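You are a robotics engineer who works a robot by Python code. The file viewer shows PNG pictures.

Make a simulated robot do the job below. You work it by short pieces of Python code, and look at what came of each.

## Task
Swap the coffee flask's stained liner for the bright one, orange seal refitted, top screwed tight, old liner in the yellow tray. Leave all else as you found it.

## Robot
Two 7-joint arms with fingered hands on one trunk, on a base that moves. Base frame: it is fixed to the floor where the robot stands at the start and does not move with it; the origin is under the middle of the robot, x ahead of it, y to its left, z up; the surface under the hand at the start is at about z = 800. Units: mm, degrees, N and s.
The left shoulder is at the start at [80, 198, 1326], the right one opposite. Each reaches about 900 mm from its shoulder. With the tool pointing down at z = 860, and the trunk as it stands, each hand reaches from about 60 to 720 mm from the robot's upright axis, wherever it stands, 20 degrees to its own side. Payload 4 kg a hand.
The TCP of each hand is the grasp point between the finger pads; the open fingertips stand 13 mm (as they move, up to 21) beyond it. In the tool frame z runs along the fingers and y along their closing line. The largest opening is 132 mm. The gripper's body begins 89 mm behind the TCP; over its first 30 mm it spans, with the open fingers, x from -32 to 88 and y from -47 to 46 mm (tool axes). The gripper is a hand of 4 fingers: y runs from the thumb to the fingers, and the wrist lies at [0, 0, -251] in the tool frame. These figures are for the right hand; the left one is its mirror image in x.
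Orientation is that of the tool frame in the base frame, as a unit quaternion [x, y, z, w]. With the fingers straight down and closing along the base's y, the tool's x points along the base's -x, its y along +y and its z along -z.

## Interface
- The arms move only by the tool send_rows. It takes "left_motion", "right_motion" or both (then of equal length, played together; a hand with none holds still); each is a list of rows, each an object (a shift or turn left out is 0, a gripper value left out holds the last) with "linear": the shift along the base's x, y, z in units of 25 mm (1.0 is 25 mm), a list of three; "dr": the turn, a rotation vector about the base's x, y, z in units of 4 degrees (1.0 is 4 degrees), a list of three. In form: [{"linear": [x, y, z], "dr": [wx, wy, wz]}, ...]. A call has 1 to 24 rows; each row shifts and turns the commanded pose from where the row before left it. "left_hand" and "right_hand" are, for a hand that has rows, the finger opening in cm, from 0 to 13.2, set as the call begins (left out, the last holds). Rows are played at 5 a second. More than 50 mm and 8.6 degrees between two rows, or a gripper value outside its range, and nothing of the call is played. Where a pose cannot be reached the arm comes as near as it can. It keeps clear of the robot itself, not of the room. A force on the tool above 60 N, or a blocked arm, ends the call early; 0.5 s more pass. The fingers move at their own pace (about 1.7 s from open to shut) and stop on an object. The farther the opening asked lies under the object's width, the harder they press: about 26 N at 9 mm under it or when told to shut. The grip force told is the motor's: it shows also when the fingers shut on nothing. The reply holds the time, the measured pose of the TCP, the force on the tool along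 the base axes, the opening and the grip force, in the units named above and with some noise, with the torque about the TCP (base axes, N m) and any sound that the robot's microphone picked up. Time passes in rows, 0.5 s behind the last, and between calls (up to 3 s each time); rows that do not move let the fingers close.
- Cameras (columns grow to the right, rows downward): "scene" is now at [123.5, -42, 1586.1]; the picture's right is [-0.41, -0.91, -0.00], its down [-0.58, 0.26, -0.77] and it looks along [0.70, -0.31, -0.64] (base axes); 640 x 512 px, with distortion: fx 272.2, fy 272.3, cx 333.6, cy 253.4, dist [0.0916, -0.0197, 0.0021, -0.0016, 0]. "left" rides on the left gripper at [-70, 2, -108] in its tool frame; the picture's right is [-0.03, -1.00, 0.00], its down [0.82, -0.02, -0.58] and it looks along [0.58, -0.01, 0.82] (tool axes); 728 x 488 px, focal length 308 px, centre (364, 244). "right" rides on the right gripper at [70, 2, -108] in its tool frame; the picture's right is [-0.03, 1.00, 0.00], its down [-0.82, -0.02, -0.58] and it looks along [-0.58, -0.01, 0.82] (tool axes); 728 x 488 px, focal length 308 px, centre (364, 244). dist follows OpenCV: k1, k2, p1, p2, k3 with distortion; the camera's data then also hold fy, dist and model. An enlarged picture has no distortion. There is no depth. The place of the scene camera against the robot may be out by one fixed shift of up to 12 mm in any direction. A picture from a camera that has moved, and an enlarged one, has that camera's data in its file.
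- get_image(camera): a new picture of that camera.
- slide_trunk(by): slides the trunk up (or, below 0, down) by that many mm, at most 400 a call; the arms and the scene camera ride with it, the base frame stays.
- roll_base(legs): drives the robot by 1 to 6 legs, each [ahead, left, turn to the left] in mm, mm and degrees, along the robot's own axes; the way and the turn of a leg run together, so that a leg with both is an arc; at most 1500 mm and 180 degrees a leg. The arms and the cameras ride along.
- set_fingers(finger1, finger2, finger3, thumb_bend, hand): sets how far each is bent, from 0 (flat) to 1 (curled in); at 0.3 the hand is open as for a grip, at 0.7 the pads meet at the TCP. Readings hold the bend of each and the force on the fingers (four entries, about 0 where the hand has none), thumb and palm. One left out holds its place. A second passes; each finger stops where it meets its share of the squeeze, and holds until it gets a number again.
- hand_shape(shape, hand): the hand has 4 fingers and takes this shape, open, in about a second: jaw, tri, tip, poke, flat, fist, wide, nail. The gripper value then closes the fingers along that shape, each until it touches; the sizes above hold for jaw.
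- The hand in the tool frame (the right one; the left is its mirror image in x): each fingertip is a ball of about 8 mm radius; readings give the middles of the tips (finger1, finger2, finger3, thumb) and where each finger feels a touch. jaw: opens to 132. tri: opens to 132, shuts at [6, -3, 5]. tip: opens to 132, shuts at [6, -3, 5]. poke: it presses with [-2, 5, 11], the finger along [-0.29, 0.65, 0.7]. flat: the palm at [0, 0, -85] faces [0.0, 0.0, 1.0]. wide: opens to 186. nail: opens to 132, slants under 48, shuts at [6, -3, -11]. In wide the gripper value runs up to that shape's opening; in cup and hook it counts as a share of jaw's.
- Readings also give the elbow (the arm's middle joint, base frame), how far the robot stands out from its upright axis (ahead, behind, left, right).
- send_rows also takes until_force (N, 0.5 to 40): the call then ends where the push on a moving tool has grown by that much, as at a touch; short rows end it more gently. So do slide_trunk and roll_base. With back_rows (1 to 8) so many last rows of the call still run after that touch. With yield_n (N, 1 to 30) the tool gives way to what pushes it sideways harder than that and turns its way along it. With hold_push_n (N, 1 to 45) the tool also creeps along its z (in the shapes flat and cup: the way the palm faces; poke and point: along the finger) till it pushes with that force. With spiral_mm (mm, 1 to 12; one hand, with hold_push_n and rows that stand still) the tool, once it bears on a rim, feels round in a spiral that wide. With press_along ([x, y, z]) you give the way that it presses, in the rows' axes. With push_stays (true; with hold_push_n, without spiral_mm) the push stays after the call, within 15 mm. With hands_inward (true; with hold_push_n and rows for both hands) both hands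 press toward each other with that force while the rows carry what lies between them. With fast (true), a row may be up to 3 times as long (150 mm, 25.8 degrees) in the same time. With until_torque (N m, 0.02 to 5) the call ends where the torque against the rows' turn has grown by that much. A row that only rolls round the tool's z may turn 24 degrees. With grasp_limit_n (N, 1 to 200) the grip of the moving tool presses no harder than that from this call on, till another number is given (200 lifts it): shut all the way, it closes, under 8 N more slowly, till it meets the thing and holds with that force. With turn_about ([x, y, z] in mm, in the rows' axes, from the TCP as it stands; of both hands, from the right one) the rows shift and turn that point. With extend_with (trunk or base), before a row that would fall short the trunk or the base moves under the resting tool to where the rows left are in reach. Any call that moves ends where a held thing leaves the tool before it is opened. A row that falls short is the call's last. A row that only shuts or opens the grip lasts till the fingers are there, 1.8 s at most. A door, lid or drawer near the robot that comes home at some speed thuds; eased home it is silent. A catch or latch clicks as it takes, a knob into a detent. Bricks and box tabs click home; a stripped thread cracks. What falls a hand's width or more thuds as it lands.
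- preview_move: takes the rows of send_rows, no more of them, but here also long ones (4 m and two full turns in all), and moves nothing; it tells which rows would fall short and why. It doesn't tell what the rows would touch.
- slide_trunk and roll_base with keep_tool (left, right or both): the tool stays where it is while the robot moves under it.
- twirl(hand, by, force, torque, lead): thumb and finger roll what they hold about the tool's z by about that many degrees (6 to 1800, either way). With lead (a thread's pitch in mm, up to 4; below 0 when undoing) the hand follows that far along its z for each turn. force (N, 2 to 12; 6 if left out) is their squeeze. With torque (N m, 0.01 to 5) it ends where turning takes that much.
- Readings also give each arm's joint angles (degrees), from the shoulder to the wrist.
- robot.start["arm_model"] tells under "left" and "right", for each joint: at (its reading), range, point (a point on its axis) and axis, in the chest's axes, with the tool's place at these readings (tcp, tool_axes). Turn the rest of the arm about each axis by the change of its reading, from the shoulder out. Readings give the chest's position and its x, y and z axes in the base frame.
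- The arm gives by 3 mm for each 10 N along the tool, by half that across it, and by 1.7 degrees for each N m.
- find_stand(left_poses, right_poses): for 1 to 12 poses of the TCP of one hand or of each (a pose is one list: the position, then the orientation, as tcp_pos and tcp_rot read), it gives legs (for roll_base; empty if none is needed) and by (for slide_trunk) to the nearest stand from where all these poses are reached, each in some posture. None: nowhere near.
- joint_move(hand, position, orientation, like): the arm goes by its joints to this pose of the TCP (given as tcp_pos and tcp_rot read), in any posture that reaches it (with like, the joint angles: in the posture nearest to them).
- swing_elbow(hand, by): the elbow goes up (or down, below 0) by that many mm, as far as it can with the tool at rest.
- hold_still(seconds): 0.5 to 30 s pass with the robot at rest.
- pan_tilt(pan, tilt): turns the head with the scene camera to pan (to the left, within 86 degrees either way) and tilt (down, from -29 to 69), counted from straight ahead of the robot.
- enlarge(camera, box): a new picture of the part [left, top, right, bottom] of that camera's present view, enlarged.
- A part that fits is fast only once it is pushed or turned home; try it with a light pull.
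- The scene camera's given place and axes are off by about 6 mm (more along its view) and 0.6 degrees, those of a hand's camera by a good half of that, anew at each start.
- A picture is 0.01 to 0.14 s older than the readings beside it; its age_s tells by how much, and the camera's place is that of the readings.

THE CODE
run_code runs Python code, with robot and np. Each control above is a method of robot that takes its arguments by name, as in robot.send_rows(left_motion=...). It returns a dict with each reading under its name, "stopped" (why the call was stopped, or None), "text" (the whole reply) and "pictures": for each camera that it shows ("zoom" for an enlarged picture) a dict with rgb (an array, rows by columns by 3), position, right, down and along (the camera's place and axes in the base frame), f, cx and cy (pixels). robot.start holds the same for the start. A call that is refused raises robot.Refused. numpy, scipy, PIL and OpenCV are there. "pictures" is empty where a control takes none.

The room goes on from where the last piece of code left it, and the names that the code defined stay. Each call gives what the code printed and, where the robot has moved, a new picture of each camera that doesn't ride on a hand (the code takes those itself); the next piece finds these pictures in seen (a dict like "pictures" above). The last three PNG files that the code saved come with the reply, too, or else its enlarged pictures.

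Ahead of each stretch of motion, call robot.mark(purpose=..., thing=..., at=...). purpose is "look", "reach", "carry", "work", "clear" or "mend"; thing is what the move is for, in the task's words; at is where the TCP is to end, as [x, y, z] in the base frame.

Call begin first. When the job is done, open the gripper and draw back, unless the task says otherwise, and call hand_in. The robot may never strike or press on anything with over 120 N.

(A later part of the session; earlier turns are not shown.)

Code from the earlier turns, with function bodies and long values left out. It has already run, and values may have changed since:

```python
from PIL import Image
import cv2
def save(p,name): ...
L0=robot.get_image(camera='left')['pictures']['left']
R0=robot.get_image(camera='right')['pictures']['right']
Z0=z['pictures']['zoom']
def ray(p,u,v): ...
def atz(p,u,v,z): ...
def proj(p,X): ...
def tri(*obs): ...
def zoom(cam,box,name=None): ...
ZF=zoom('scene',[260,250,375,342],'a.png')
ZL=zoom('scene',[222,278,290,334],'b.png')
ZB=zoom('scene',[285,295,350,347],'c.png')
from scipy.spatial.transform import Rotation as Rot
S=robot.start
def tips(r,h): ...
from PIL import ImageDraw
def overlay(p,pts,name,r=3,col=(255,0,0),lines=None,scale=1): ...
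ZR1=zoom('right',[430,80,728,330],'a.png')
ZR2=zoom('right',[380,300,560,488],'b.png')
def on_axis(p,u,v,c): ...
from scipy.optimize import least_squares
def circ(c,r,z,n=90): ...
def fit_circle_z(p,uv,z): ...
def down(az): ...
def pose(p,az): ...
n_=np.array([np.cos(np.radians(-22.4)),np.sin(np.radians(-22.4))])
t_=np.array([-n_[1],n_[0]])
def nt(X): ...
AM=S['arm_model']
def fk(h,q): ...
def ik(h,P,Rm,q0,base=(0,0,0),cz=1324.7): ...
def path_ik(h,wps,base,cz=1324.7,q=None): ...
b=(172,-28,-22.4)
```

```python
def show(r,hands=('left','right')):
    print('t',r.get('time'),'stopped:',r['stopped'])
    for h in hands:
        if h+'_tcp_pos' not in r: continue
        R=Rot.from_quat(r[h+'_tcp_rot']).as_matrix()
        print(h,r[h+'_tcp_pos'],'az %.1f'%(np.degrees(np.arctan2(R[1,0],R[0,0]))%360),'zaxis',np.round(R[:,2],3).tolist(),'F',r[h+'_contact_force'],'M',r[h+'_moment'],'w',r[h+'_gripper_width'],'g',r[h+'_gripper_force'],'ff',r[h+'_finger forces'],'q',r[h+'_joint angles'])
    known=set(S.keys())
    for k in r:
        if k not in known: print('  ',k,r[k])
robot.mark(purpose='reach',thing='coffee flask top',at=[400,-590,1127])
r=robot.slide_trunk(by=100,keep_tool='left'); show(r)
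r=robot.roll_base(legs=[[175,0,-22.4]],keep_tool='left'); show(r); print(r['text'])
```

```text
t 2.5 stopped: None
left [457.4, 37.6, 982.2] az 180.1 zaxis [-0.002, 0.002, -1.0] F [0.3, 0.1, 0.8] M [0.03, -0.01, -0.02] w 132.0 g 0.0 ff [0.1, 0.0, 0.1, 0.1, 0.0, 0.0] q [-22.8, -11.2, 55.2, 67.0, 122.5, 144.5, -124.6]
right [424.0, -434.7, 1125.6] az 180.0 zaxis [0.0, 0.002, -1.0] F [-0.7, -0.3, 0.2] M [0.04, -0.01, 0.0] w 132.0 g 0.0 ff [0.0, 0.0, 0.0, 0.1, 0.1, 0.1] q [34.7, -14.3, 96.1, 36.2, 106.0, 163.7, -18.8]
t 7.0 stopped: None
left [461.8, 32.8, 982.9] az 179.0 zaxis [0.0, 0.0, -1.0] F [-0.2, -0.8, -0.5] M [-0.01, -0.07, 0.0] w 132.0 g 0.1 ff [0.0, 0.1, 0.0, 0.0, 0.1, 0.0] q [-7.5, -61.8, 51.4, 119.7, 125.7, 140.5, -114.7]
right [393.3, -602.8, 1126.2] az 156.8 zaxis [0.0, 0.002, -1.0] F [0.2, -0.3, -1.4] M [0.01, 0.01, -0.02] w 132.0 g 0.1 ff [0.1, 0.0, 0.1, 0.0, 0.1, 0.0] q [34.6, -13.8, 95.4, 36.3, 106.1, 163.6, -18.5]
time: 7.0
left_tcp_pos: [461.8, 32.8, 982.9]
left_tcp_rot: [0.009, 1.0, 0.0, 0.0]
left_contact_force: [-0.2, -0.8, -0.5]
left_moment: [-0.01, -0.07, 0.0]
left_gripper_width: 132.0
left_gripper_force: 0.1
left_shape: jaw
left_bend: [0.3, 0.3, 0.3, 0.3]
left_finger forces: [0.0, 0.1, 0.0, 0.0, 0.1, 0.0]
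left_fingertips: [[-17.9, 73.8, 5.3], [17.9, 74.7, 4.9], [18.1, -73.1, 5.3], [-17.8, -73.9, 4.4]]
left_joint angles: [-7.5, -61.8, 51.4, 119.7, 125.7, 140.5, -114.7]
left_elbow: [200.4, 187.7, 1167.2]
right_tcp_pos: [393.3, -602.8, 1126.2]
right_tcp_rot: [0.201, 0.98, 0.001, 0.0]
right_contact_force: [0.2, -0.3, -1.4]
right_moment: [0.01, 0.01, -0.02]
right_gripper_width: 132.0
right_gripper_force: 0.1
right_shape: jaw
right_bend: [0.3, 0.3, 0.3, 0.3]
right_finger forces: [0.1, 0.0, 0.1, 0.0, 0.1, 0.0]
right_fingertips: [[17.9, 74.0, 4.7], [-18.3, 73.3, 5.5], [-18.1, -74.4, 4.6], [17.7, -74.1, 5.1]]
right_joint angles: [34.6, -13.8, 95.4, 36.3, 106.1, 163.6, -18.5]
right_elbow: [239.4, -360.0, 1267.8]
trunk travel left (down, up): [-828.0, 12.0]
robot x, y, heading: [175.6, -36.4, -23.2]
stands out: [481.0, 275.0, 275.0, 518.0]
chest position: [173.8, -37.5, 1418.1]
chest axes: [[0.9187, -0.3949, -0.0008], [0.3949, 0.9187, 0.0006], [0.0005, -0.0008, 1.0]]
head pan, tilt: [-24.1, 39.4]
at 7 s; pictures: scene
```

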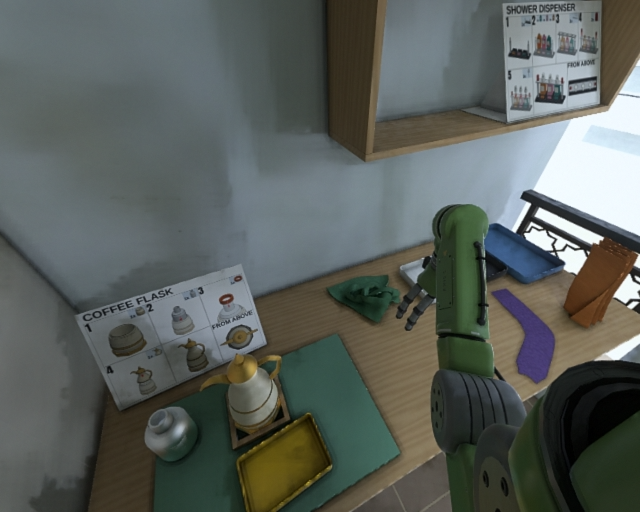

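```python
robot.mark(purpose='look',thing='coffee flask',at=[393,-603,1126])
r=robot.pan_tilt(pan=3,tilt=58); show(r)
SC1=robot.get_image(camera='scene')['pictures']['scene']
print({k:v for k,v in SC1.items() if k!='rgb'})
def zoom_at(cam,X,half,name=None,p=None):
    p=p or robot.get_image(camera=cam)['pictures'][cam]
    u,v=proj(p,X); H,W=p['rgb'].shape[:2]
    hw=half; hh=half*H/W
    u=min(max(u,hw),W-hw); v=min(max(v,hh),H-hh)
    return zoom(cam,[int(u-hw),int(v-hh),int(u+hw),int(v+hh)],name)
Z1=zoom_at('scene',[600,-200,850],125,'a.png',SC1)
ZF1=zoom_at('scene',[668,-222,950],56,'b.png',SC1)
ZL1=zoom_at('scene',[757,-44,880],36,'c.png',SC1)
```

```text
t 8.3 stopped: None
left [461.8, 32.7, 982.9] az 179.0 zaxis [0.0, 0.0, -1.0] F [0.2, 0.7, 0.6] M [-0.02, -0.02, 0.02] w 132.0 g 0.1 ff [0.1, 0.0, 0.0, 0.0, 0.0, 0.0] q [-7.5, -61.8, 51.4, 119.7, 125.7, 140.5, -114.7]
right [393.2, -602.9, 1126.1] az 156.8 zaxis [0.0, 0.002, -1.0] F [-0.4, 0.4, 0.6] M [0.0, -0.01, 0.01] w 132.0 g 0.0 ff [0.1, 0.1, 0.1, 0.0, 0.1, 0.0] q [34.6, -13.8, 95.4, 36.3, 106.1, 163.6, -18.5]
{'position': array([ 276.6,  -76.4, 1650.1]), 'right': array([-0.3, -0.9, -0. ]), 'down': array([-0.8,  0.3, -0.5]), 'along': array([ 0.5, -0.2, -0.8]), 'f': 272.2, 'cx': 333.6, 'cy': 253.4, 'fy': 272.3, 'dist': array([ 0.1, -0. ,  0. , -0. ,  0. ]), 'model': 'radial', 'age_s': 0.042}
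at 8 s; pictures: scene, a.png, b.png, c.png
```

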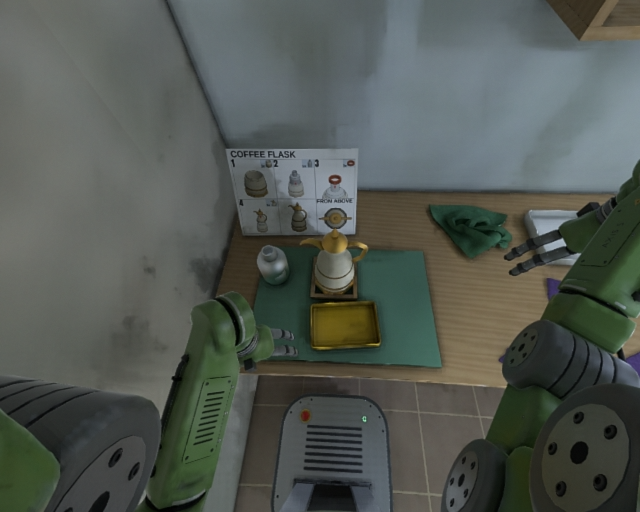

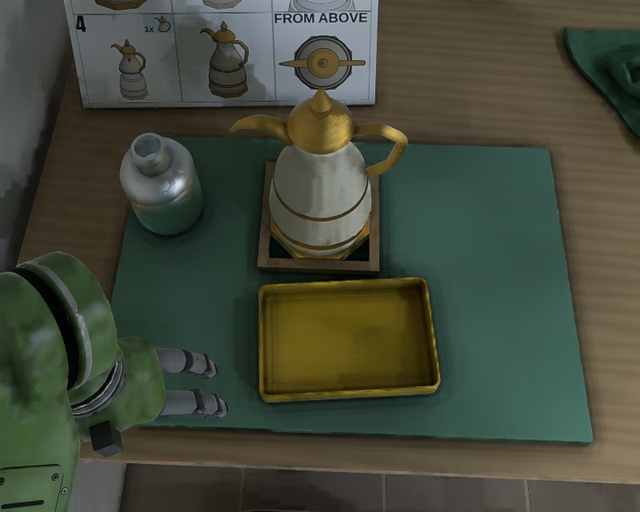

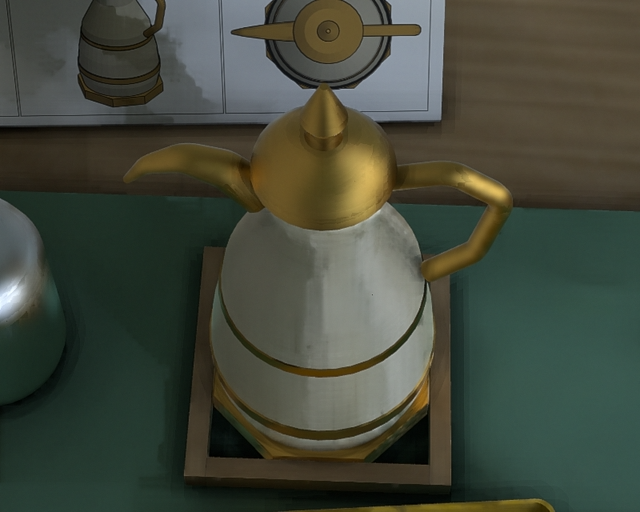

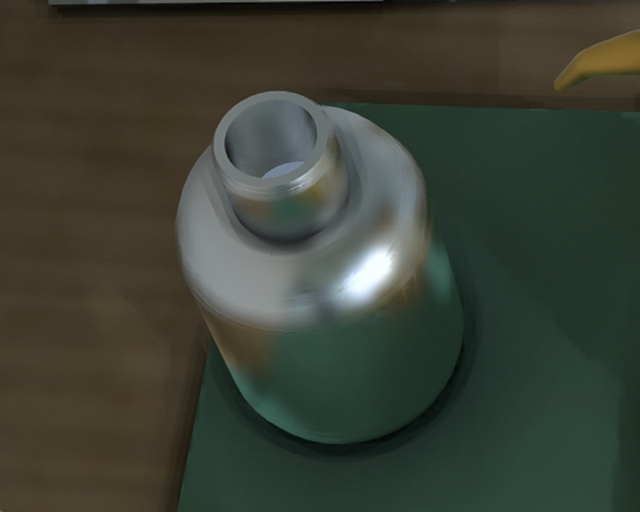

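```python
print('tip',tri((ZF,295,38),(ZF1,324,85)))
print('spout',tri((ZF,119,161),(ZF1,126,181)))
print('frame NL',tri((ZB,76,426),(ZF1,184,477)),'NR',tri((ZB,546,414),(ZF1,451,485)),'FL',tri((ZB,110,60),(ZF1,203,247)))
print('liner top',tri((ZL,264,104),(ZL1,271,136)))
print('mat FR',tri((Z0,537,144),(Z1,549,149)))
for z in (1020,1030,1040): print('dome',z,fit_circle_z(ZF1,[(251,172),(259,203),(287,224),(322,230),(360,222),(388,200),(398,172)],z))
for z in (820,825):
    c=np.array([atz(ZF1,u,v,z) for u,v in [(184,477),(451,485),(203,247)]]); print(c,(c[1]+c[2])/2)
L1=robot.get_image(camera='left')['pictures']['left'];R1=robot.get_image(camera='right')['pictures']['right']
save(L1,'a.png');save(R1,'b.png')
cur=r
ZH=zoom_at('scene',[461,-30,980],30,None,SC1); overlay(ZH,tips(r,'left'),'c.png')
```

```text
tip (array([ 662.9, -222.2, 1108. ]), array([0.2, 0.2]))
spout (array([ 700.4, -134.4, 1025.6]), array([0.3, 0.3]))
frame NL (array([ 624.9, -125.5,  837.7]), array([0.6, 0.6])) NR (array([ 569.4, -264.5,  835.1]), array([0.5, 0.5])) FL (array([ 764.6, -182.3,  838.1]), array([0.6, 0.6]))
liner top (array([752.7, -45.3, 970.1]), array([0.1, 0.1]))
mat FR (array([ 655.8, -554.6,  827.6]), array([0.7, 0.7]))
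dome 1020 (array([ 677.9, -227.5]), np.float64(36.3), np.float64(0.58))
dome 1030 (array([ 671.6, -225.1]), np.float64(35.7), np.float64(0.57))
dome 1040 (array([ 665.2, -222.7]), np.float64(35.1), np.float64(0.56))
[[ 632.6 -126.   820. ]
 [ 574.9 -267.5  820. ]
 [ 775.6 -184.1  820. ]] [ 675.3 -225.8  820. ]
[[ 630.4 -125.7  825. ]
 [ 573.1 -266.4  825. ]
 [ 772.6 -183.4  825. ]] [ 672.9 -224.9  825. ]
at 8 s; pictures: a.png, b.png, c.png
```

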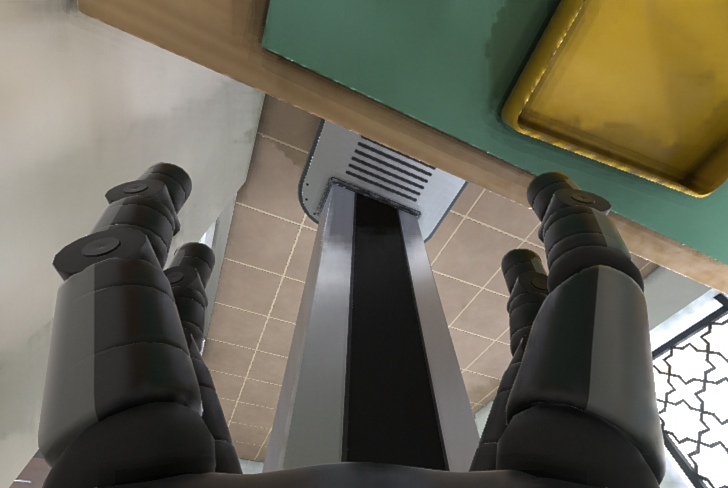

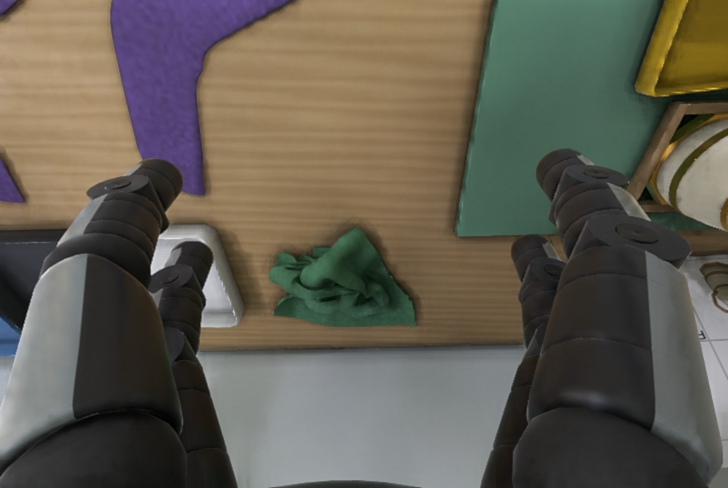

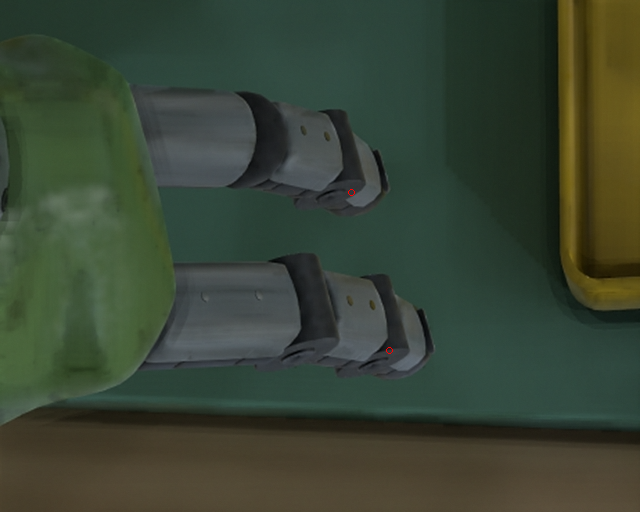

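```python
def state(h,r=None):
    r=r or cur
    return np.array(r[h+'_tcp_pos'],float),Rot.from_quat(r[h+'_tcp_rot'])
def azof(R):
    M=R.as_matrix(); return np.degrees(np.arctan2(M[1,0],M[0,0]))%360
from scipy.interpolate import PchipInterpolator
def ease(n,a=0.25):
    # trapezoid speed profile -> fractions
    x=(np.arange(n)+.5)/n; v=np.minimum(1,np.minimum(x,1-x)/a+0.15) if a>0 else np.ones(n)
    return np.r_[0,np.cumsum(v)/v.sum()]
def plan(h,wps,daz=None,R1=None,n=None,step=42,a=0.25,start=None,rot_span=(0,1)):
    p0,R0_=start or state(h)
    P=np.array([p0]+[np.array(w,float) for w in wps])
    s=np.r_[0,np.cumsum(np.maximum(np.linalg.norm(np.diff(P,axis=0),axis=1),1e-3))]
    f=PchipInterpolator(s/s[-1],P,axis=0)
    if R1 is None: rv=np.array([0,0,np.radians(daz or 0)])
    else: rv=(R1*R0_.inv()).as_rotvec()
    N=n or 1
    while True:
        u=np.clip(ease(N,a if N>3 else 0),0,1); Q=f(u); d=np.diff(Q,axis=0)
        w=np.clip((u-rot_span[0])/(rot_span[1]-rot_span[0]),0,1)
        dr=np.diff(w)[:,None]*np.degrees(rv)[None]
        if np.linalg.norm(d,axis=1).max()<=step and np.linalg.norm(dr,axis=1).max()<=8.4: break
        N+=1
    return [dict(linear=(a_/25).tolist(),dr=(b_/4).tolist()) for a_,b_ in zip(d,dr)]
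def send(**k):
    global cur
    r=robot.send_rows(**k); cur=r
    show(r,[h for h in ('left','right') if h+'_motion' in k]); return r
def pic(cam,name=None):
    p=robot.get_image(camera=cam)['pictures'][cam]
    if name: save(p,name)
    return p
rows=plan('right',[[663,-223,1132]],R1=down(68))
print(len(rows)); print(robot.preview_move(right_motion=rows)['text'])
robot.mark(purpose='reach',thing='coffee flask top',at=[663,-223,1132])
k=int(len(rows)*0.6)
send(right_motion=rows[:k]); R2=pic('right','a.png')
```

```text
14
right hand would fall short: row 1, 2, 3, 4, 5, 6, 7, 8 (row 1: joint 3, 6 at its end (1 is at the shoulder); short by 8.0 mm and 1.0 degrees; another posture of the arm reaches the last pose; with extend_with the robot looks for a place from which the rows are in reach)
right fingertips at the last pose, as now bent (base frame): [[737.0, -234.0, 1127.0], [724.0, -267.0, 1127.0], [587.0, -212.0, 1127.0], [600.0, -178.0, 1127.0]]
t 9.0 stopped: None
right [395.7, -602.6, 1124.8] az 155.9 zaxis [-0.002, 0.002, -1.0] F [-0.2, 0.2, 0.0] M [-0.01, 0.03, -0.01] w 132.0 g 0.0 ff [0.1, 0.1, 0.0, 0.1, 0.0, 0.1] q [34.2, -14.0, 95.2, 36.7, 105.8, 164.0, -17.5]
   right hand out of reach, approached as far as the arm can row 1 (row 1: joint 3, 6 at its end (1 is at the shoulder); short by 7.0 mm and 1.0 degrees)
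   right joints allow a turn about the tool's z of [190.0, -150.0]
at 9 s; pictures: scene, a.png
```

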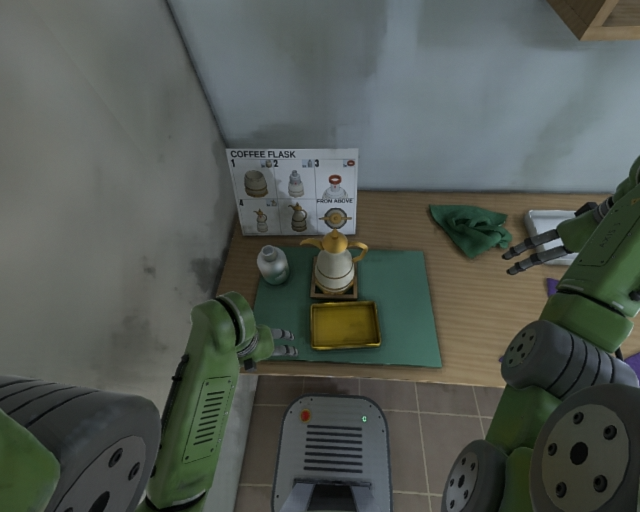

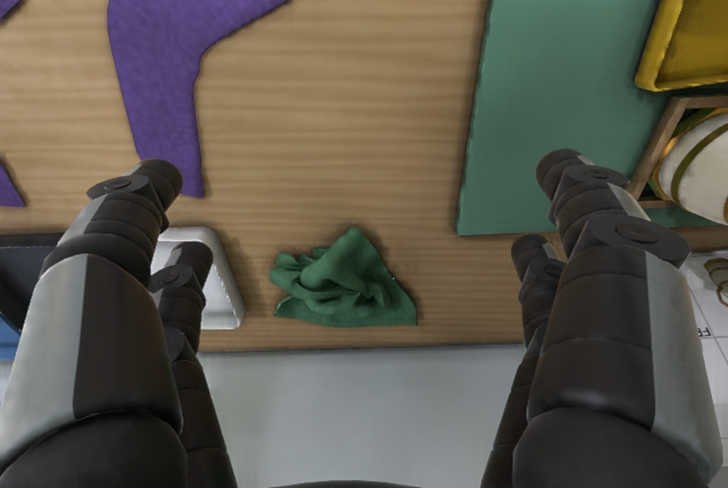

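```python
def ok(**k):
    t=robot.preview_move(**k)['text']; bad='fall short' in t and 'would fall short' in t
    print('PREVIEW:',t.split('\n')[0][:400]); return not bad
rows=plan('right',[[500,-545,1112],[600,-420,1118],[663,-223,1130]],R1=down(68),rot_span=(0,0.9))
print(len(rows))
if ok(right_motion=rows):
    k=int(len(rows)*0.55)
    send(right_motion=rows[:k]); R2=pic('right','a.png'); rest=rows[k:]
```

```text
15
PREVIEW: every row is in reach
t 11.8 stopped: None
right [597.0, -429.9, 1118.4] az 103.1 zaxis [0.004, -0.001, -1.0] F [-0.1, -0.2, 0.5] M [0.0, -0.03, 0.0] w 132.0 g 0.0 ff [0.1, 0.0, 0.1, 0.1, 0.1, 0.1] q [-0.2, -0.7, 82.4, 33.6, 114.8, 153.8, 78.8]
   right joints allow a turn about the tool's z of [100.0, -260.0]
at 12 s; pictures: scene, a.png
```

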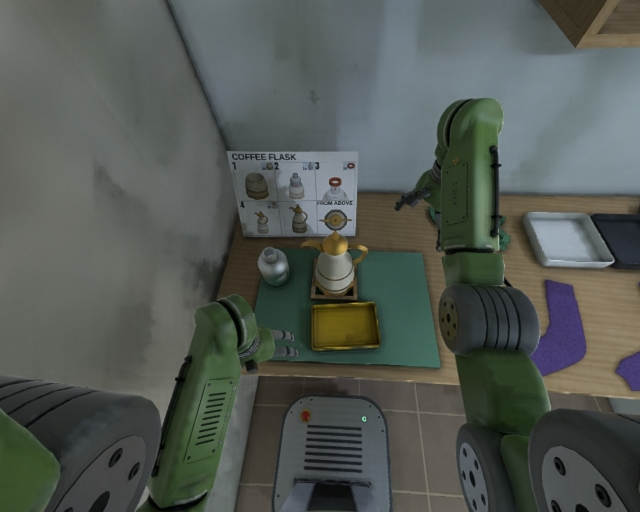

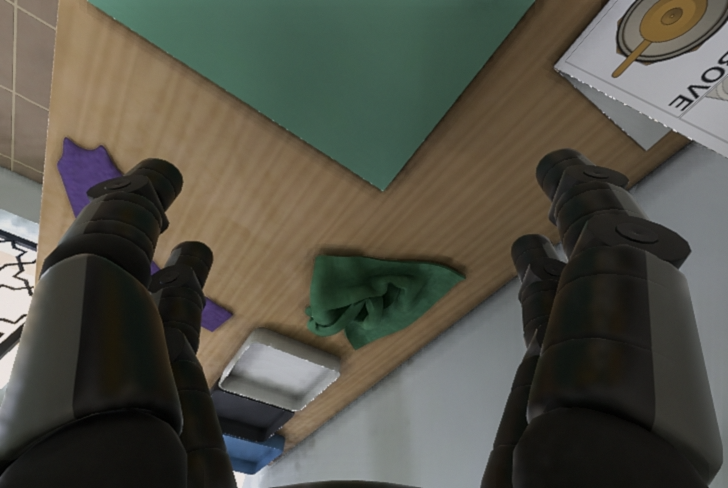

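```python
print(cur['chest position'],cur['trunk travel left (down, up)'])
print('mat corner',tri((R0,281,286),(R1,456,236),(R2,383,190)))
send(right_motion=rest); R3=pic('right','a.png'); print(cur['chest position'])
RZ3=zoom('right',[200,0,530,221],'b.png')
```

```text
[175.9, -35.9, 1428.9] [-835.0, 5.0]
mat corner (array([ 650.3, -554.4,  810.1]), array([4.5, 0.4, 4.1]))
t 14.2 stopped: None
right [664.0, -221.3, 1129.6] az 68.2 zaxis [-0.006, -0.002, -1.0] F [0.1, 0.6, 0.9] M [-0.02, -0.02, -0.01] w 132.0 g 0.0 ff [0.0, 0.1, 0.0, 0.1, 0.0, 0.1] q [-26.5, 12.5, 66.7, 38.9, 104.7, 165.0, 129.8]
   right joints allow a turn about the tool's z of [40.0, -320.0]
[176.5, -35.7, 1429.5]
at 14 s; pictures: scene, a.png, b.png
```

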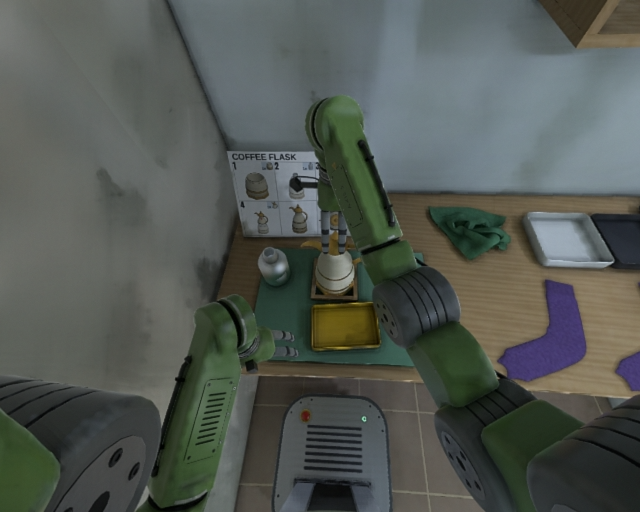

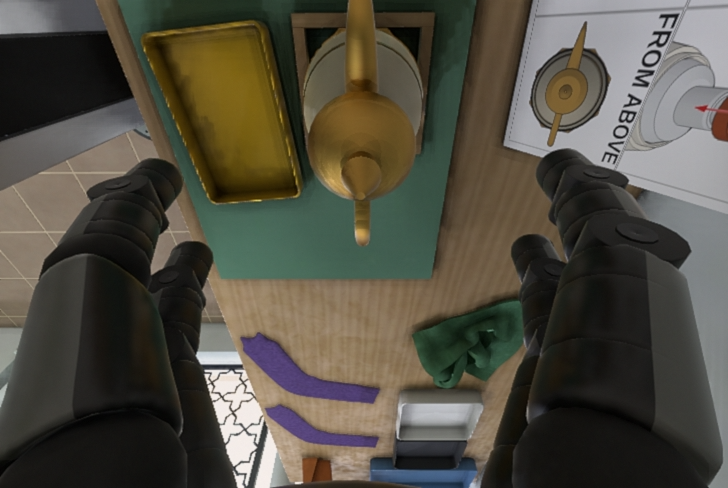

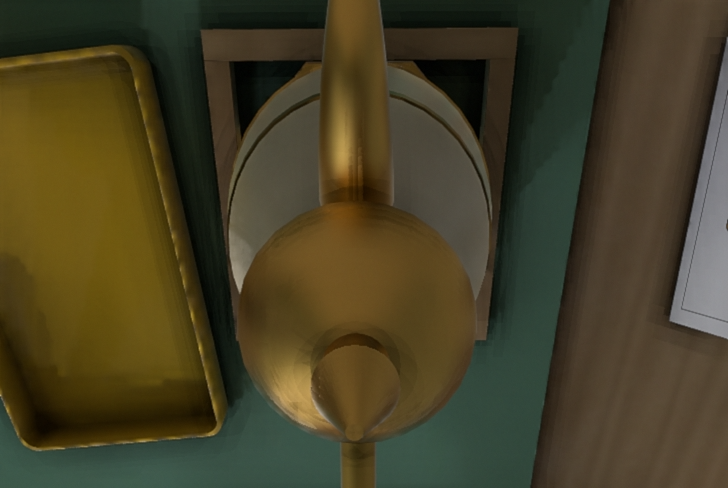

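```python
SZ3=zoom_at('scene',[664,-222,1080],30,'c.png')
cur3=cur
def sheet(items,name,half=14,sc=6,cols=6):
    W=2*half*sc; rows_=(len(items)+cols-1)//cols
    im=Image.new('RGB',(W*cols,W*rows_)); d=ImageDraw.Draw(im)
    for i,(lab,p,u,v) in enumerate(items):
        M=np.array([[sc,0,-u*sc+W/2],[0,sc,-v*sc+W/2]],float)
        c=cv2.warpAffine(np.array(p['rgb']).astype(np.uint8),M,(W,W),flags=cv2.INTER_CUBIC)
        c=np.clip(255*(c/255.)**0.7,0,255).astype(np.uint8)
        x,y=(i%cols)*W,(i//cols)*W; im.paste(Image.fromarray(c),(x,y))
        d.ellipse([x+W/2-2,y+W/2-2,x+W/2+2,y+W/2+2],outline=(255,0,0)); d.text((x+2,y+2),lab,fill=(255,255,255)); d.rectangle([x,y,x+W,y+W],outline=(0,0,0))
    im.save(name)
ZLa=ZL1
P_=dict(R0=(R0,'right',0),ZR1=(ZR1,'right',0),ZR2=(ZR2,'right',0),R1=(R1,'right',1),R2=(R2,'right',1),R3=(R3,'right',1),RZ3=(RZ3,'right',1),
 L0=(L0,'left',0),L1=(L1,'left',1),Z0=(Z0,'scene',0),ZB=(ZB,'scene',0),ZF=(ZF,'scene',0),ZL=(ZL,'scene',0),Z1=(Z1,'scene',1),ZF1=(ZF1,'scene',1),ZLa=(ZLa,'scene',1))
OB=dict(
 matFR=dict(R0=(281,286),R1=(456,236),R2=(383,190),R3=(432,277),Z0=(537,144),Z1=(549,149)),
 matNR=dict(R3=(218,277),Z1=(593,441)),
 fNL=dict(ZB=(76,426),ZF1=(184,477),RZ3=(202,30)),
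 fFL=dict(ZB=(110,60),ZF1=(203,247),RZ3=(518,28)),
 fFR=dict(ZB=(527,50),RZ3=(487,339),ZR1=(181,459)),
 fNR=dict(ZB=(546,414),ZF1=(451,485),ZR1=(302,293),R1=(673,102)),
 tip=dict(ZF=(295,38),ZF1=(324,85),RZ3=(354,432)),
 card=dict(Z0=(360,115),Z1=(375,103),R2=(555,67),R3=(504,143),ZR2=(205,124)),
 matNL=dict(Z0=(50,450),L0=(272,35),L1=(262,46)),
)
sheet([(f'{k} {n}',P_[n][0],*uv) for k in OB for n,uv in OB[k].items()],'a.png')
```

```text
at 14 s; pictures: c.png, a.png
```

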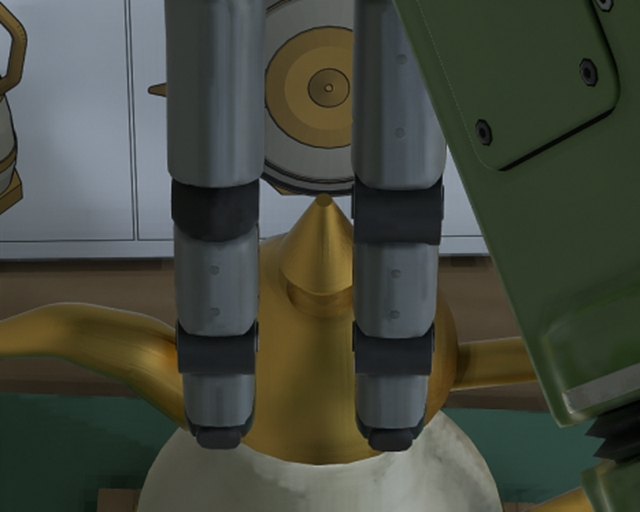

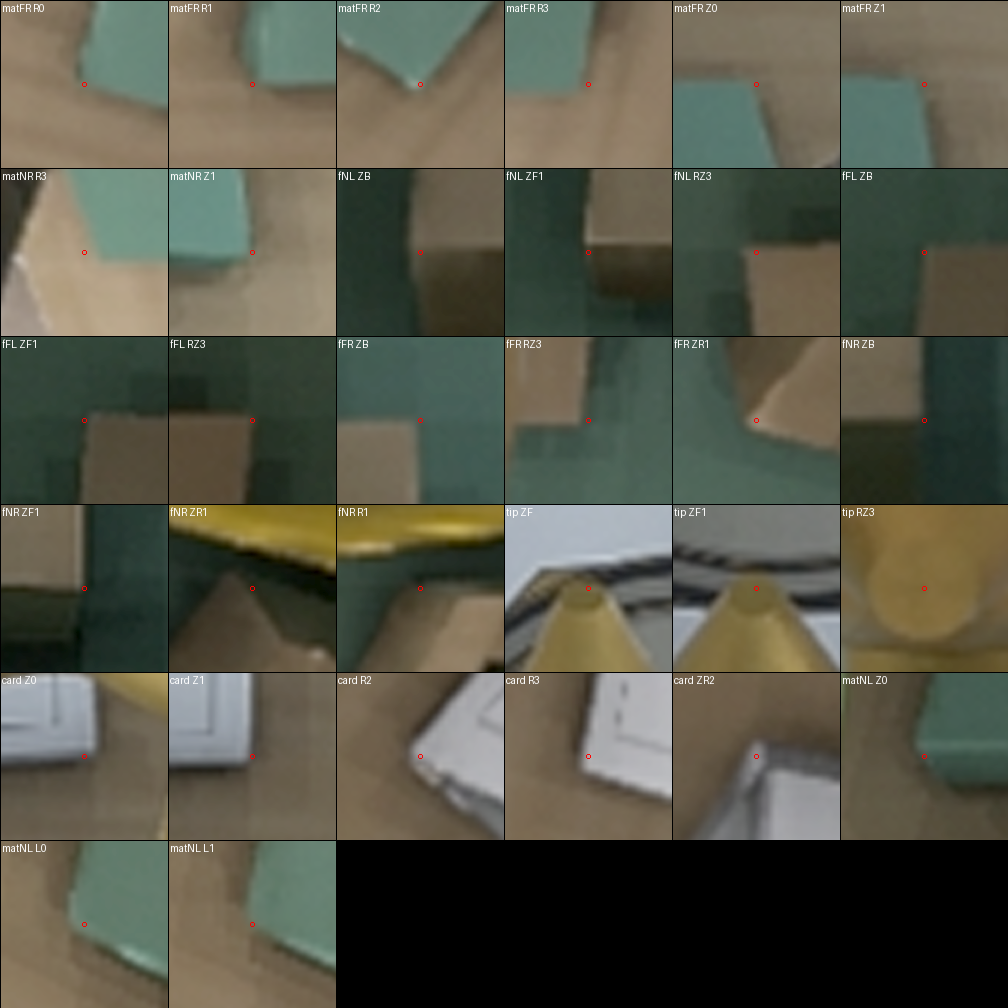

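```python
P_['SZ3']=(SZ3,'scene',1)
OB=dict(
 matFR=dict(R0=(281.5,285.5),R1=(457.5,236),R2=(382.5,190),R3=(430.5,278),Z0=(536.5,143.3),Z1=(548,147.7)),
 matNR=dict(R3=(221,278),Z1=(592.5,441.3)),
 fNL=dict(ZB=(74.5,425.3),ZF1=(183.7,475.5),RZ3=(200.3,29)),
 fFL=dict(ZB=(110.3,59),ZF1=(203.7,246),RZ3=(518,27)),
 fFR=dict(ZB=(526.3,50),RZ3=(485.7,339.7),ZR1=(180,459)),
 fNR=dict(ZB=(545.7,413.7),ZF1=(450.7,484.8),R1=(675.5,103)),
 tip=dict(ZF=(294.3,39.5),ZF1=(323.7,86),RZ3=(354,431.5),SZ3=(324,200)),
 card=dict(Z0=(361.7,115),Z1=(374.7,104),R2=(553.7,66),R3=(503,145),ZR2=(205,124)),
 matNL=dict(Z0=(49,448.5),L0=(270,33.5),L1=(261.5,44.5)),
 ltop=dict(ZL=(264,104),ZLa=(271,136)),
)
CAL={}
def corr(p,cam,stand=1,cal=None,extra=None):
    cal=cal or CAL
    c=cal[cam]; B=np.stack([p['right'],p['down'],p['along']],1)
    pos=np.array(p['position'],float)+B@c[:3]; B=B@Rot.from_rotvec(np.radians(c[3:])).as_matrix()
    if cam=='scene': pos=pos+cal['shift']
    if stand==0:
        Rz=Rot.from_euler('z',cal['odo'][2],degrees=True).as_matrix(); pos=Rz@pos+np.r_[cal['odo'][:2],0]; B=Rz@B
    if extra is not None:
        pos=pos+extra[:3]; B=Rot.from_rotvec(np.radians(extra[3:])).as_matrix()@B
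    q=dict(p); q.update(position=pos,right=B[:,0],down=B[:,1],along=B[:,2]); return q
def bundle(samez=(('matFR','matNR','matNL'),('fNL','fFL','fFR','fNR')),odo=(3,3,.3),known=None,verbose=True):
    names=list(OB); X0=np.array([tri(*[(P_[n][0],*uv) for n,uv in OB[k].items()])[0] if len(OB[k])>1 else known[k][0] for k in names])
    # one small pose error for each standing pose
    keyf=lambda n:(P_[n][1],)+tuple(np.round(np.array(P_[n][0]['position'])/4).astype(int))
    groups=[]; gi={}
    for n in P_:
        for j,(c,pp) in enumerate(groups):
            if c==P_[n][1] and np.linalg.norm(pp-P_[n][0]['position'])<1.0: gi[n]=j;break
        else: gi[n]=len(groups); groups.append((P_[n][1],np.array(P_[n][0]['position'])))
    G=len(groups)
    def unpack(x):
        cal=dict(right=x[0:6],left=x[6:12],scene=x[12:18],shift=x[18:21],odo=x[21:24]); return cal,x[24:24+6*G].reshape(G,6),x[24+6*G:].reshape(-1,3)
    sig=np.r_[[2.5,2.5,3.5,.35,.35,.35]*2,[4,4,7,.6,.6,.6],[6,6,6],odo,[.5,.5,.5,.08,.08,.08]*G]
    def f(x,det=False):
        cal,E,X=unpack(x); res=[]; D={}
        Q={n:corr(*P_[n],cal=cal,extra=E[gi[n]]) for n in P_}
        for k,Xk in zip(names,X):
            for n,uv in OB[k].items():
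                e=proj(Q[n],Xk)-uv; s=max(0.8,Q[n]['f']/1100); res+=list(e/s); D[k,n]=e
        for g in samez:
            z=np.array([X[names.index(k),2] for k in g]); res+=list((z-z.mean())/0.3)
        for k,(P,s) in (known or {}).items(): res+=list((X[names.index(k)]-P)/np.array(s))
        if det: return D
        return np.r_[res,x[:len(sig)]/sig]
    s=least_squares(f,np.r_[np.zeros(len(sig)),X0.ravel()],loss='soft_l1',f_scale=2)
    cal,E,X=unpack(s.x); C=np.linalg.pinv(s.jac.T@s.jac); sd=np.sqrt(np.diag(C))[len(sig):].reshape(-1,3)
    if verbose:
        print('cost',s.cost,{k:np.round(v,2).tolist() for k,v in cal.items()})
        for k,a,b in zip(names,X,sd): print(k,a,b)
        print({k:v.round(1).tolist() for k,v in f(s.x,True).items() if np.abs(v).max()>1.5})
    CAL.update(cal); return dict(zip(names,X))
X=bundle()
print('frame centre',np.mean([X[k] for k in ('fNL','fFL','fFR','fNR')],0))
```

```text
cost 13.599010277059172 {'right': [-0.56, 3.43, 3.23, -0.41, 0.25, 0.06], 'left': [0.53, 0.76, 1.5, -0.09, 0.06, 0.0], 'scene': [-0.12, 0.31, 1.75, -0.35, 0.19, 0.41], 'shift': [1.08, -0.12, -1.58], 'odo': [-0.4, -0.06, 0.1]}
matFR [ 651.4 -553.6  820.5] [1.2 1.2 4.4]
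matNR [ 303.  -405.2  820.5] [2.  1.9 4.5]
fNL [ 622.  -124.8  833.8] [1.4 1.6 4.2]
fFL [ 760.4 -183.1  833.8] [1.3 1.4 4.2]
fFR [ 701.8 -321.3  833.9] [1.  1.1 4.2]
fNR [ 563.8 -263.1  833.7] [1.2 1.4 4.2]
tip [ 661.1 -223.3 1100.8] [1.2 1.5 3.7]
card [ 812.8 -364.8  807.8] [1.5 1.2 4.6]
matNL [518.9 107.2 820.5] [2.3 2.6 4.5]
ltop [749.4 -46.7 966.5] [4.4 1.9 6.2]
{}
frame centre [ 662.  -223.1  833.8]
at 14 s; pictures: none, as the robot has not moved
```

```python
def Cq(n): return corr(*P_[n])
c=np.array([661.5,-223.2])
def fit_ring(obs,c):
    def f(x):
        return np.concatenate([[np.linalg.norm(atz(Cq(n),u,v,x[1])[:2]-c)-x[0] for u,v in uv] for n,uv in obs])
    s=least_squares(f,[35,1000]); return s.x,np.std(s.fun).round(2)
print('dome',fit_ring([('ZF',[(233,140),(243,163),(265,178),(300,183),(335,175),(358,158),(368,135)])],c),fit_ring([('ZF1',[(251,172),(259,203),(287,224),(322,230),(360,222),(388,200),(398,172)])],c),fit_ring([('RZ3',[(239,310),(262,248),(320,206),(400,209),(452,250),(476,320)])],c))
print('band',fit_ring([('ZB',[(129,70),(150,128),(210,172),(300,191),(380,172),(450,120),(478,50)])],c))
for n,(u,v) in dict(neckL=(251,180),neckR=(355,172),bellyL=(205,350),bellyR=(423,345)).items(): print(n,*on_axis(Cq('ZF'),u,v,c))
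for z in (812,816,820): print('liner bottom',z,fit_circle_z(Cq('ZLa'),[(237,390),(280,430),(340,444),(400,428),(445,385),(464,325)],z))
for z in (960,965,970): print('liner top',z,fit_circle_z(Cq('ZLa'),[(224,143),(240,110),(275,99),(306,108),(317,131),(302,165),(268,178),(236,168)],z))
# card drawing for proportions
zoom_at('scene',[850,-150,860],30,'a.png')
overlay(Cq('ZF'),None,'b.png',lines=[circ(c,35,1034),circ(c,55.5,925),circ(c,27,1015)])
```

```text
dome (array([  34.7, 1036.8]), np.float64(0.61)) (array([  35.1, 1036.3]), np.float64(0.69)) (array([  34.8, 1037.6]), np.float64(0.21))
band (array([ 55.4, 925.6]), np.float64(0.81))
neckL [ 669.2 -196.  1007.6] 28.234170969316043
neckR [ 651.9 -247.8 1007.6] -26.455914669539936
bellyL [ 675.  -160.6  878.1] 64.06777863700972
bellyR [ 635.1 -279.9  865.7] -62.584898922503456
liner bottom 812 (array([756.6, -46.1]), np.float64(44.8), np.float64(0.36))
liner bottom 816 (array([754.3, -46.2]), np.float64(44.6), np.float64(0.36))
liner bottom 820 (array([752. , -46.4]), np.float64(44.3), np.float64(0.36))
liner top 960 (array([753.3, -46.7]), np.float64(15.5), np.float64(0.23))
liner top 965 (array([749.9, -46.9]), np.float64(15.4), np.float64(0.23))
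liner top 970 (array([746.4, -47.1]), np.float64(15.3), np.float64(0.23))
at 14 s; pictures: a.png, b.png
```

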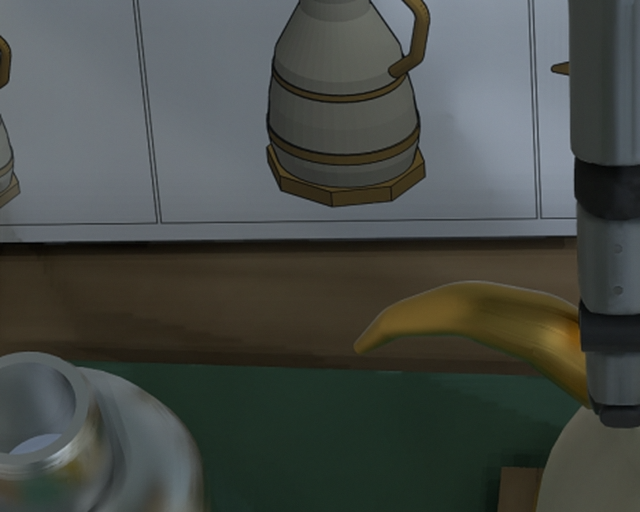

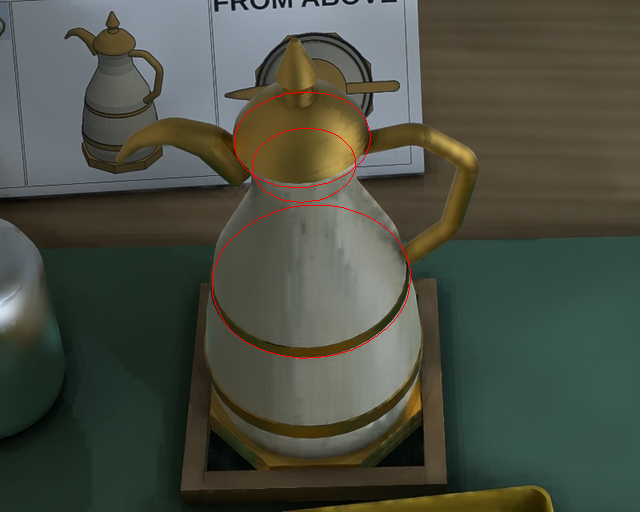

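```python
robot.mark(purpose='reach',thing='coffee flask top',at=[661.5,-223.2,1036])
rows=plan('right',[[661.5,-223.2,1036]],R1=down(67.5),step=22)
if ok(right_motion=rows):
    send(right_motion=rows,right_hand=9.4)
    R4=pic('right','a.png'); cur4=cur; print(cur['right_fingertips'])
    SZ4=zoom_at('scene',[664,-222,1000],45,'b.png')
    print(proj(corr(R4,'right'),[661.1,-223.3,1100.8]))
    overlay(corr(R4,'right'),tips(cur,'right'),'a.png',lines=[circ(c,35,1037)])
```

```text
PREVIEW: every row is in reach
t 15.8 stopped: None
right [658.9, -222.2, 1037.7] az 67.2 zaxis [0.004, -0.007, -1.0] F [-1.0, 0.0, -0.4] M [0.0, 0.01, 0.01] w 90.9 g 0.1 ff [0.0, 0.1, 0.0, 0.0, 0.1, 0.0] q [-26.7, 9.3, 50.3, 51.8, 122.2, 144.5, 148.7]
   right joints allow a turn about the tool's z of [40.0, -340.0]
[[17.8, 53.7, 5.2], [-18.3, 53.7, 6.0], [-17.3, -55.0, 5.1], [17.7, -55.0, 5.3]]
[378.6 365. ]
at 16 s; pictures: scene, b.png, a.png
```

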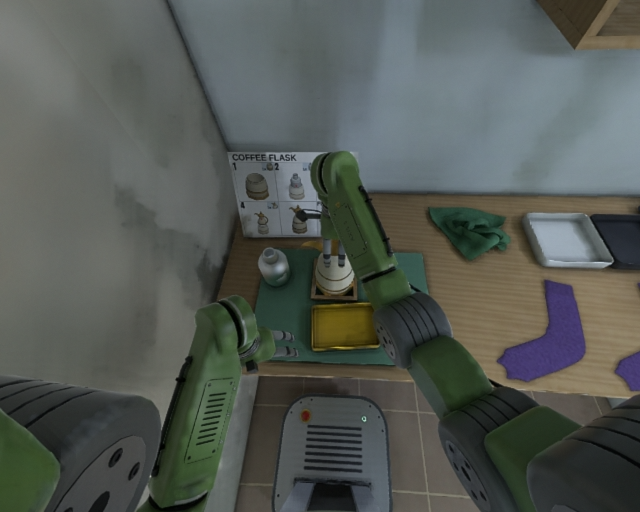

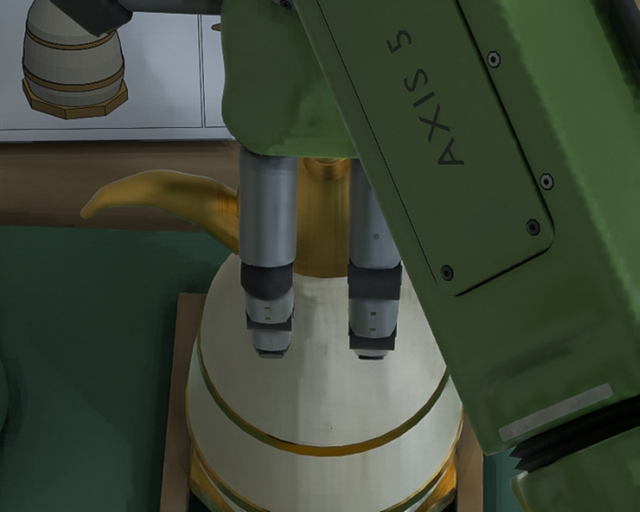

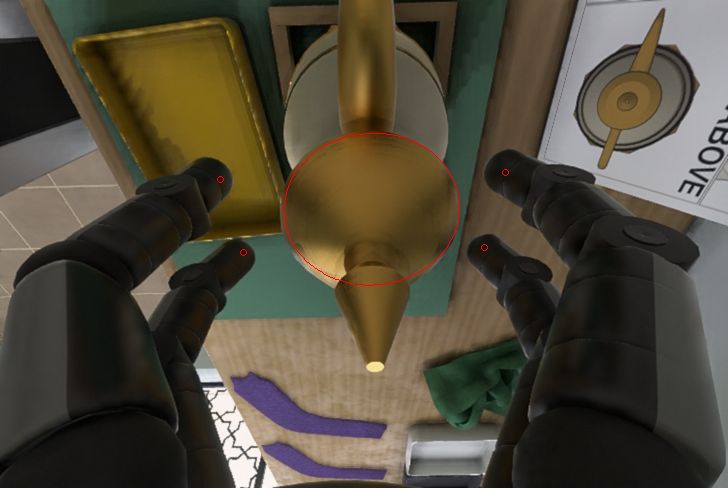

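```python
P_['R4']=(R4,'right',1)
add=dict(tip=(375,367),fNL=(269,6),fFL=(458,2),matFR=(447,315),card=(536,158))
sheet([(k,R4,*uv) for k,uv in add.items()],'a.png')
for k,uv in add.items(): print(k,proj(corr(R4,'right'),X[k]))
r=robot.get_image(camera='right'); print(r.get('right_tcp_pos'),r.get('right_tcp_rot'),r.get('time'))
```

```text
tip [378.7 365.2]
fNL [269.4   8.5]
fFL [458.5   2.9]
matFR [445.9 315. ]
card [537.1 164.6]
None None None
at 16 s; pictures: a.png
```

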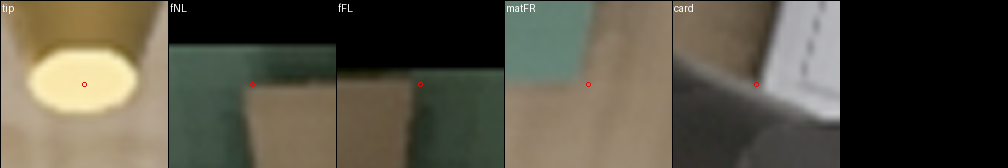

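```python
for k,uv in dict(tip=(374.7,366.3),fNL=(267.7,6.4),fFL=(457,1.2),matFR=(445.3,314.2)).items(): OB[k]['R4']=uv
X=bundle()
fc=np.mean([X[k] for k in ('fNL','fFL','fFR','fNR')],0); print(fc)
c=(X['tip'][:2]*2+fc[:2])/3; print(c)
print(fit_ring([('R4',[(283,205),(300,160),(340,135),(400,135),(440,160),(460,205)])],c))
```

```text
cost 15.29737261673168 {'right': [-0.26, 3.16, 3.91, -0.38, 0.27, 0.02], 'left': [0.16, 0.73, 1.22, -0.09, 0.03, -0.02], 'scene': [-0.17, -0.29, 1.9, -0.47, 0.17, 0.38], 'shift': [1.55, -0.13, -0.95], 'odo': [-0.42, -0.0, 0.1]}
matFR [ 651.7 -553.3  819.2] [1.  1.1 4.3]
matNR [ 302.7 -405.2  819.2] [2.  1.9 4.3]
fNL [ 622.  -124.1  833. ] [1.3 1.5 4.1]
fFL [ 760.3 -182.4  833. ] [1.2 1.3 4.1]
fFR [ 701.8 -320.6  833. ] [1.  1.1 4.1]
fNR [ 563.8 -262.6  832.8] [1.2 1.3 4.1]
tip [ 661.2 -222.7 1100.9] [1.2 1.5 3.5]
card [ 813.  -364.1  806.7] [1.4 1.2 4.5]
matNL [519.1 108.2 819.2] [2.2 2.5 4.3]
ltop [749.6 -46.  965.8] [4.4 1.8 6.2]
{}
[ 662.  -222.4  833. ]
[ 661.4 -222.6]
(array([  35.2, 1036.1]), np.float64(0.34))
at 16 s; pictures: none, as the robot has not moved
```

```python
Z=dict(linear=[0,0,0],dr=[0,0,0])
robot.mark(purpose='reach',thing='coffee flask top',at=[661.4,-222.6,1035])
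rows=plan('right',[[661.4,-222.6,1035]],R1=down(67.5),n=1)+[Z]*5
r=send(right_motion=rows,right_hand=4.0)
print(r['text'])
R5=pic('right','a.png'); cur5=cur
T=tips(cur,'right'); print(T,T.mean(0))
```

```text
t 18.2 stopped: None
right [662.9, -221.2, 1035.0] az 67.7 zaxis [-0.004, 0.002, -1.0] F [0.5, 0.0, -2.3] M [-0.02, -0.02, 0.01] w 49.8 g 26.3 ff [21.5, 21.1, 21.1, 0.0, 20.8, 0.1] q [-26.4, 10.4, 49.3, 51.2, 123.1, 144.1, 148.4]
   left_mean force [0.02, 0.01, -0.01]
   right_mean force [0.42, -0.22, -0.52]
   right_touch [[15.9, 28.8, 0.6], [-15.6, 28.3, 0.9], [-16.3, -29.8, 1.7], [17.8, -29.0, -0.9]]
   right joints allow a turn about the tool's z of [40.0, -340.0]
time: 18.2
left_tcp_pos: [462.4, 33.7, 983.1]
left_tcp_rot: [0.009, 1.0, -0.001, 0.0]
left_contact_force: [0.2, -0.9, 0.0]
left_mean force: [0.02, 0.01, -0.01]
left_moment: [-0.05, 0.01, -0.02]
left_gripper_width: 132.0
left_gripper_force: 0.0
left_shape: jaw
left_bend: [0.3, 0.3, 0.3, 0.3]
left_finger forces: [0.1, 0.1, 0.1, 0.0, 0.0, 0.0]
left_fingertips: [[-17.9, 73.8, 5.3], [17.9, 74.7, 4.9], [18.1, -73.1, 5.3], [-17.8, -73.9, 4.4]]
left_joint angles: [-7.5, -59.3, 47.0, 120.5, 127.4, 138.2, -112.9]
left_elbow: [202.0, 188.4, 1174.9]
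right_tcp_pos: [662.9, -221.2, 1035.0]
right_tcp_rot: [0.831, 0.557, -0.001, -0.002]
right_contact_force: [0.5, 0.0, -2.3]
right_mean force: [0.42, -0.22, -0.52]
right_moment: [-0.02, -0.02, 0.01]
right_gripper_width: 49.8
right_gripper_force: 26.3
right_shape: jaw
right_bend: [0.57, 0.56, 0.56, 0.53]
right_finger forces: [21.5, 21.1, 21.1, 0.0, 20.8, 0.1]
right_fingertips: [[18.0, 30.1, 5.3], [-18.3, 31.0, 3.7], [-18.2, -31.6, 4.5], [19.4, -33.1, 4.4]]
right_touch: [[15.9, 28.8, 0.6], [-15.6, 28.3, 0.9], [-16.3, -29.8, 1.7], [17.8, -29.0, -0.9]]
right_joint angles: [-26.4, 10.4, 49.3, 51.2, 123.1, 144.1, 148.4]
right_elbow: [362.0, -239.7, 1212.1]
right joints allow a turn about the tool's z of: [40.0, -340.0]
trunk travel left (down, up): [-838.0, 2.0]
robot x, y, heading: [175.5, -36.4, -23.2]
stands out: [589.0, 275.0, 276.0, 288.0]
chest position: [177.9, -36.5, 1431.1]
chest axes: [[0.9187, -0.395, -0.0021], [0.395, 0.9187, -0.0007], [0.0022, -0.0002, 1.0]]
head pan, tilt: [3.0, 58.0]
[[ 697.6 -216.  1029.6]
 [ 684.6 -249.9 1031.2]
 [ 626.7 -226.  1030.6]
 [ 639.6 -190.7 1030.8]] [ 662.1 -220.6 1030.5]
at 18 s; pictures: scene, a.png
```

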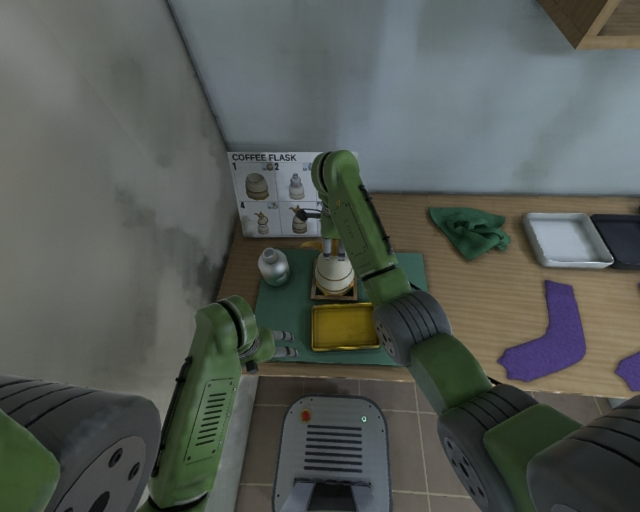

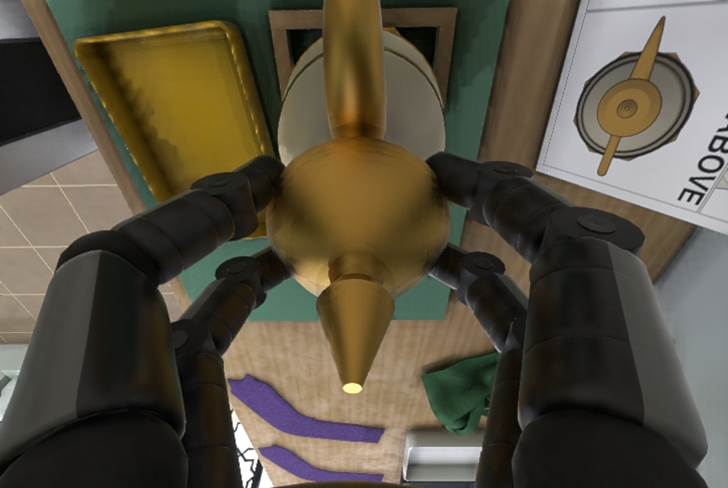

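```python
def turn_rows(deg,per=12,rise=0,ramp=True):
    n=max(1,int(np.ceil(abs(deg)/per))+(1 if ramp else 0)); u=np.diff(ease(n,0.25 if n>3 and ramp else 0))
    while np.abs(u*deg).max()>max(per,8.4)+1e-6: n+=1; u=np.diff(ease(n,0.25 if n>3 and ramp else 0))
    return [dict(linear=[0,0,float(rise*x/25)],dr=[0,0,float(deg*x/4)]) for x in u]
robot.mark(purpose='work',thing='coffee flask top',at=[662.9,-221.2,1036])
r=send(right_motion=turn_rows(60,per=8,rise=0.5),until_torque=3.0)
print(r['right_fingertips'])
R6=pic('right','a.png'); SZ6=zoom_at('scene',[664,-222,930],50,'b.png')
```

```text
t 20.5 stopped: None
right [664.4, -221.6, 1034.6] az 127.4 zaxis [-0.012, -0.001, -1.0] F [-0.1, -0.8, -2.3] M [-0.03, 0.04, -0.02] w 49.6 g 26.3 ff [22.2, 21.3, 21.4, 0.0, 21.1, 0.1] q [-26.4, 8.4, 58.5, 40.2, 127.8, 137.4, 93.6]
   right_touch [[16.1, 28.4, 1.0], [-16.2, 27.7, 2.0], [-16.6, -28.8, 0.9], [16.9, -29.9, -1.3]]
   right joints allow a turn about the tool's z of [100.0, -280.0]
[[18.0, 30.1, 5.3], [-18.3, 31.0, 3.7], [-18.2, -31.6, 4.5], [19.4, -33.1, 4.4]]
at 20 s; pictures: scene, a.png, b.png
```

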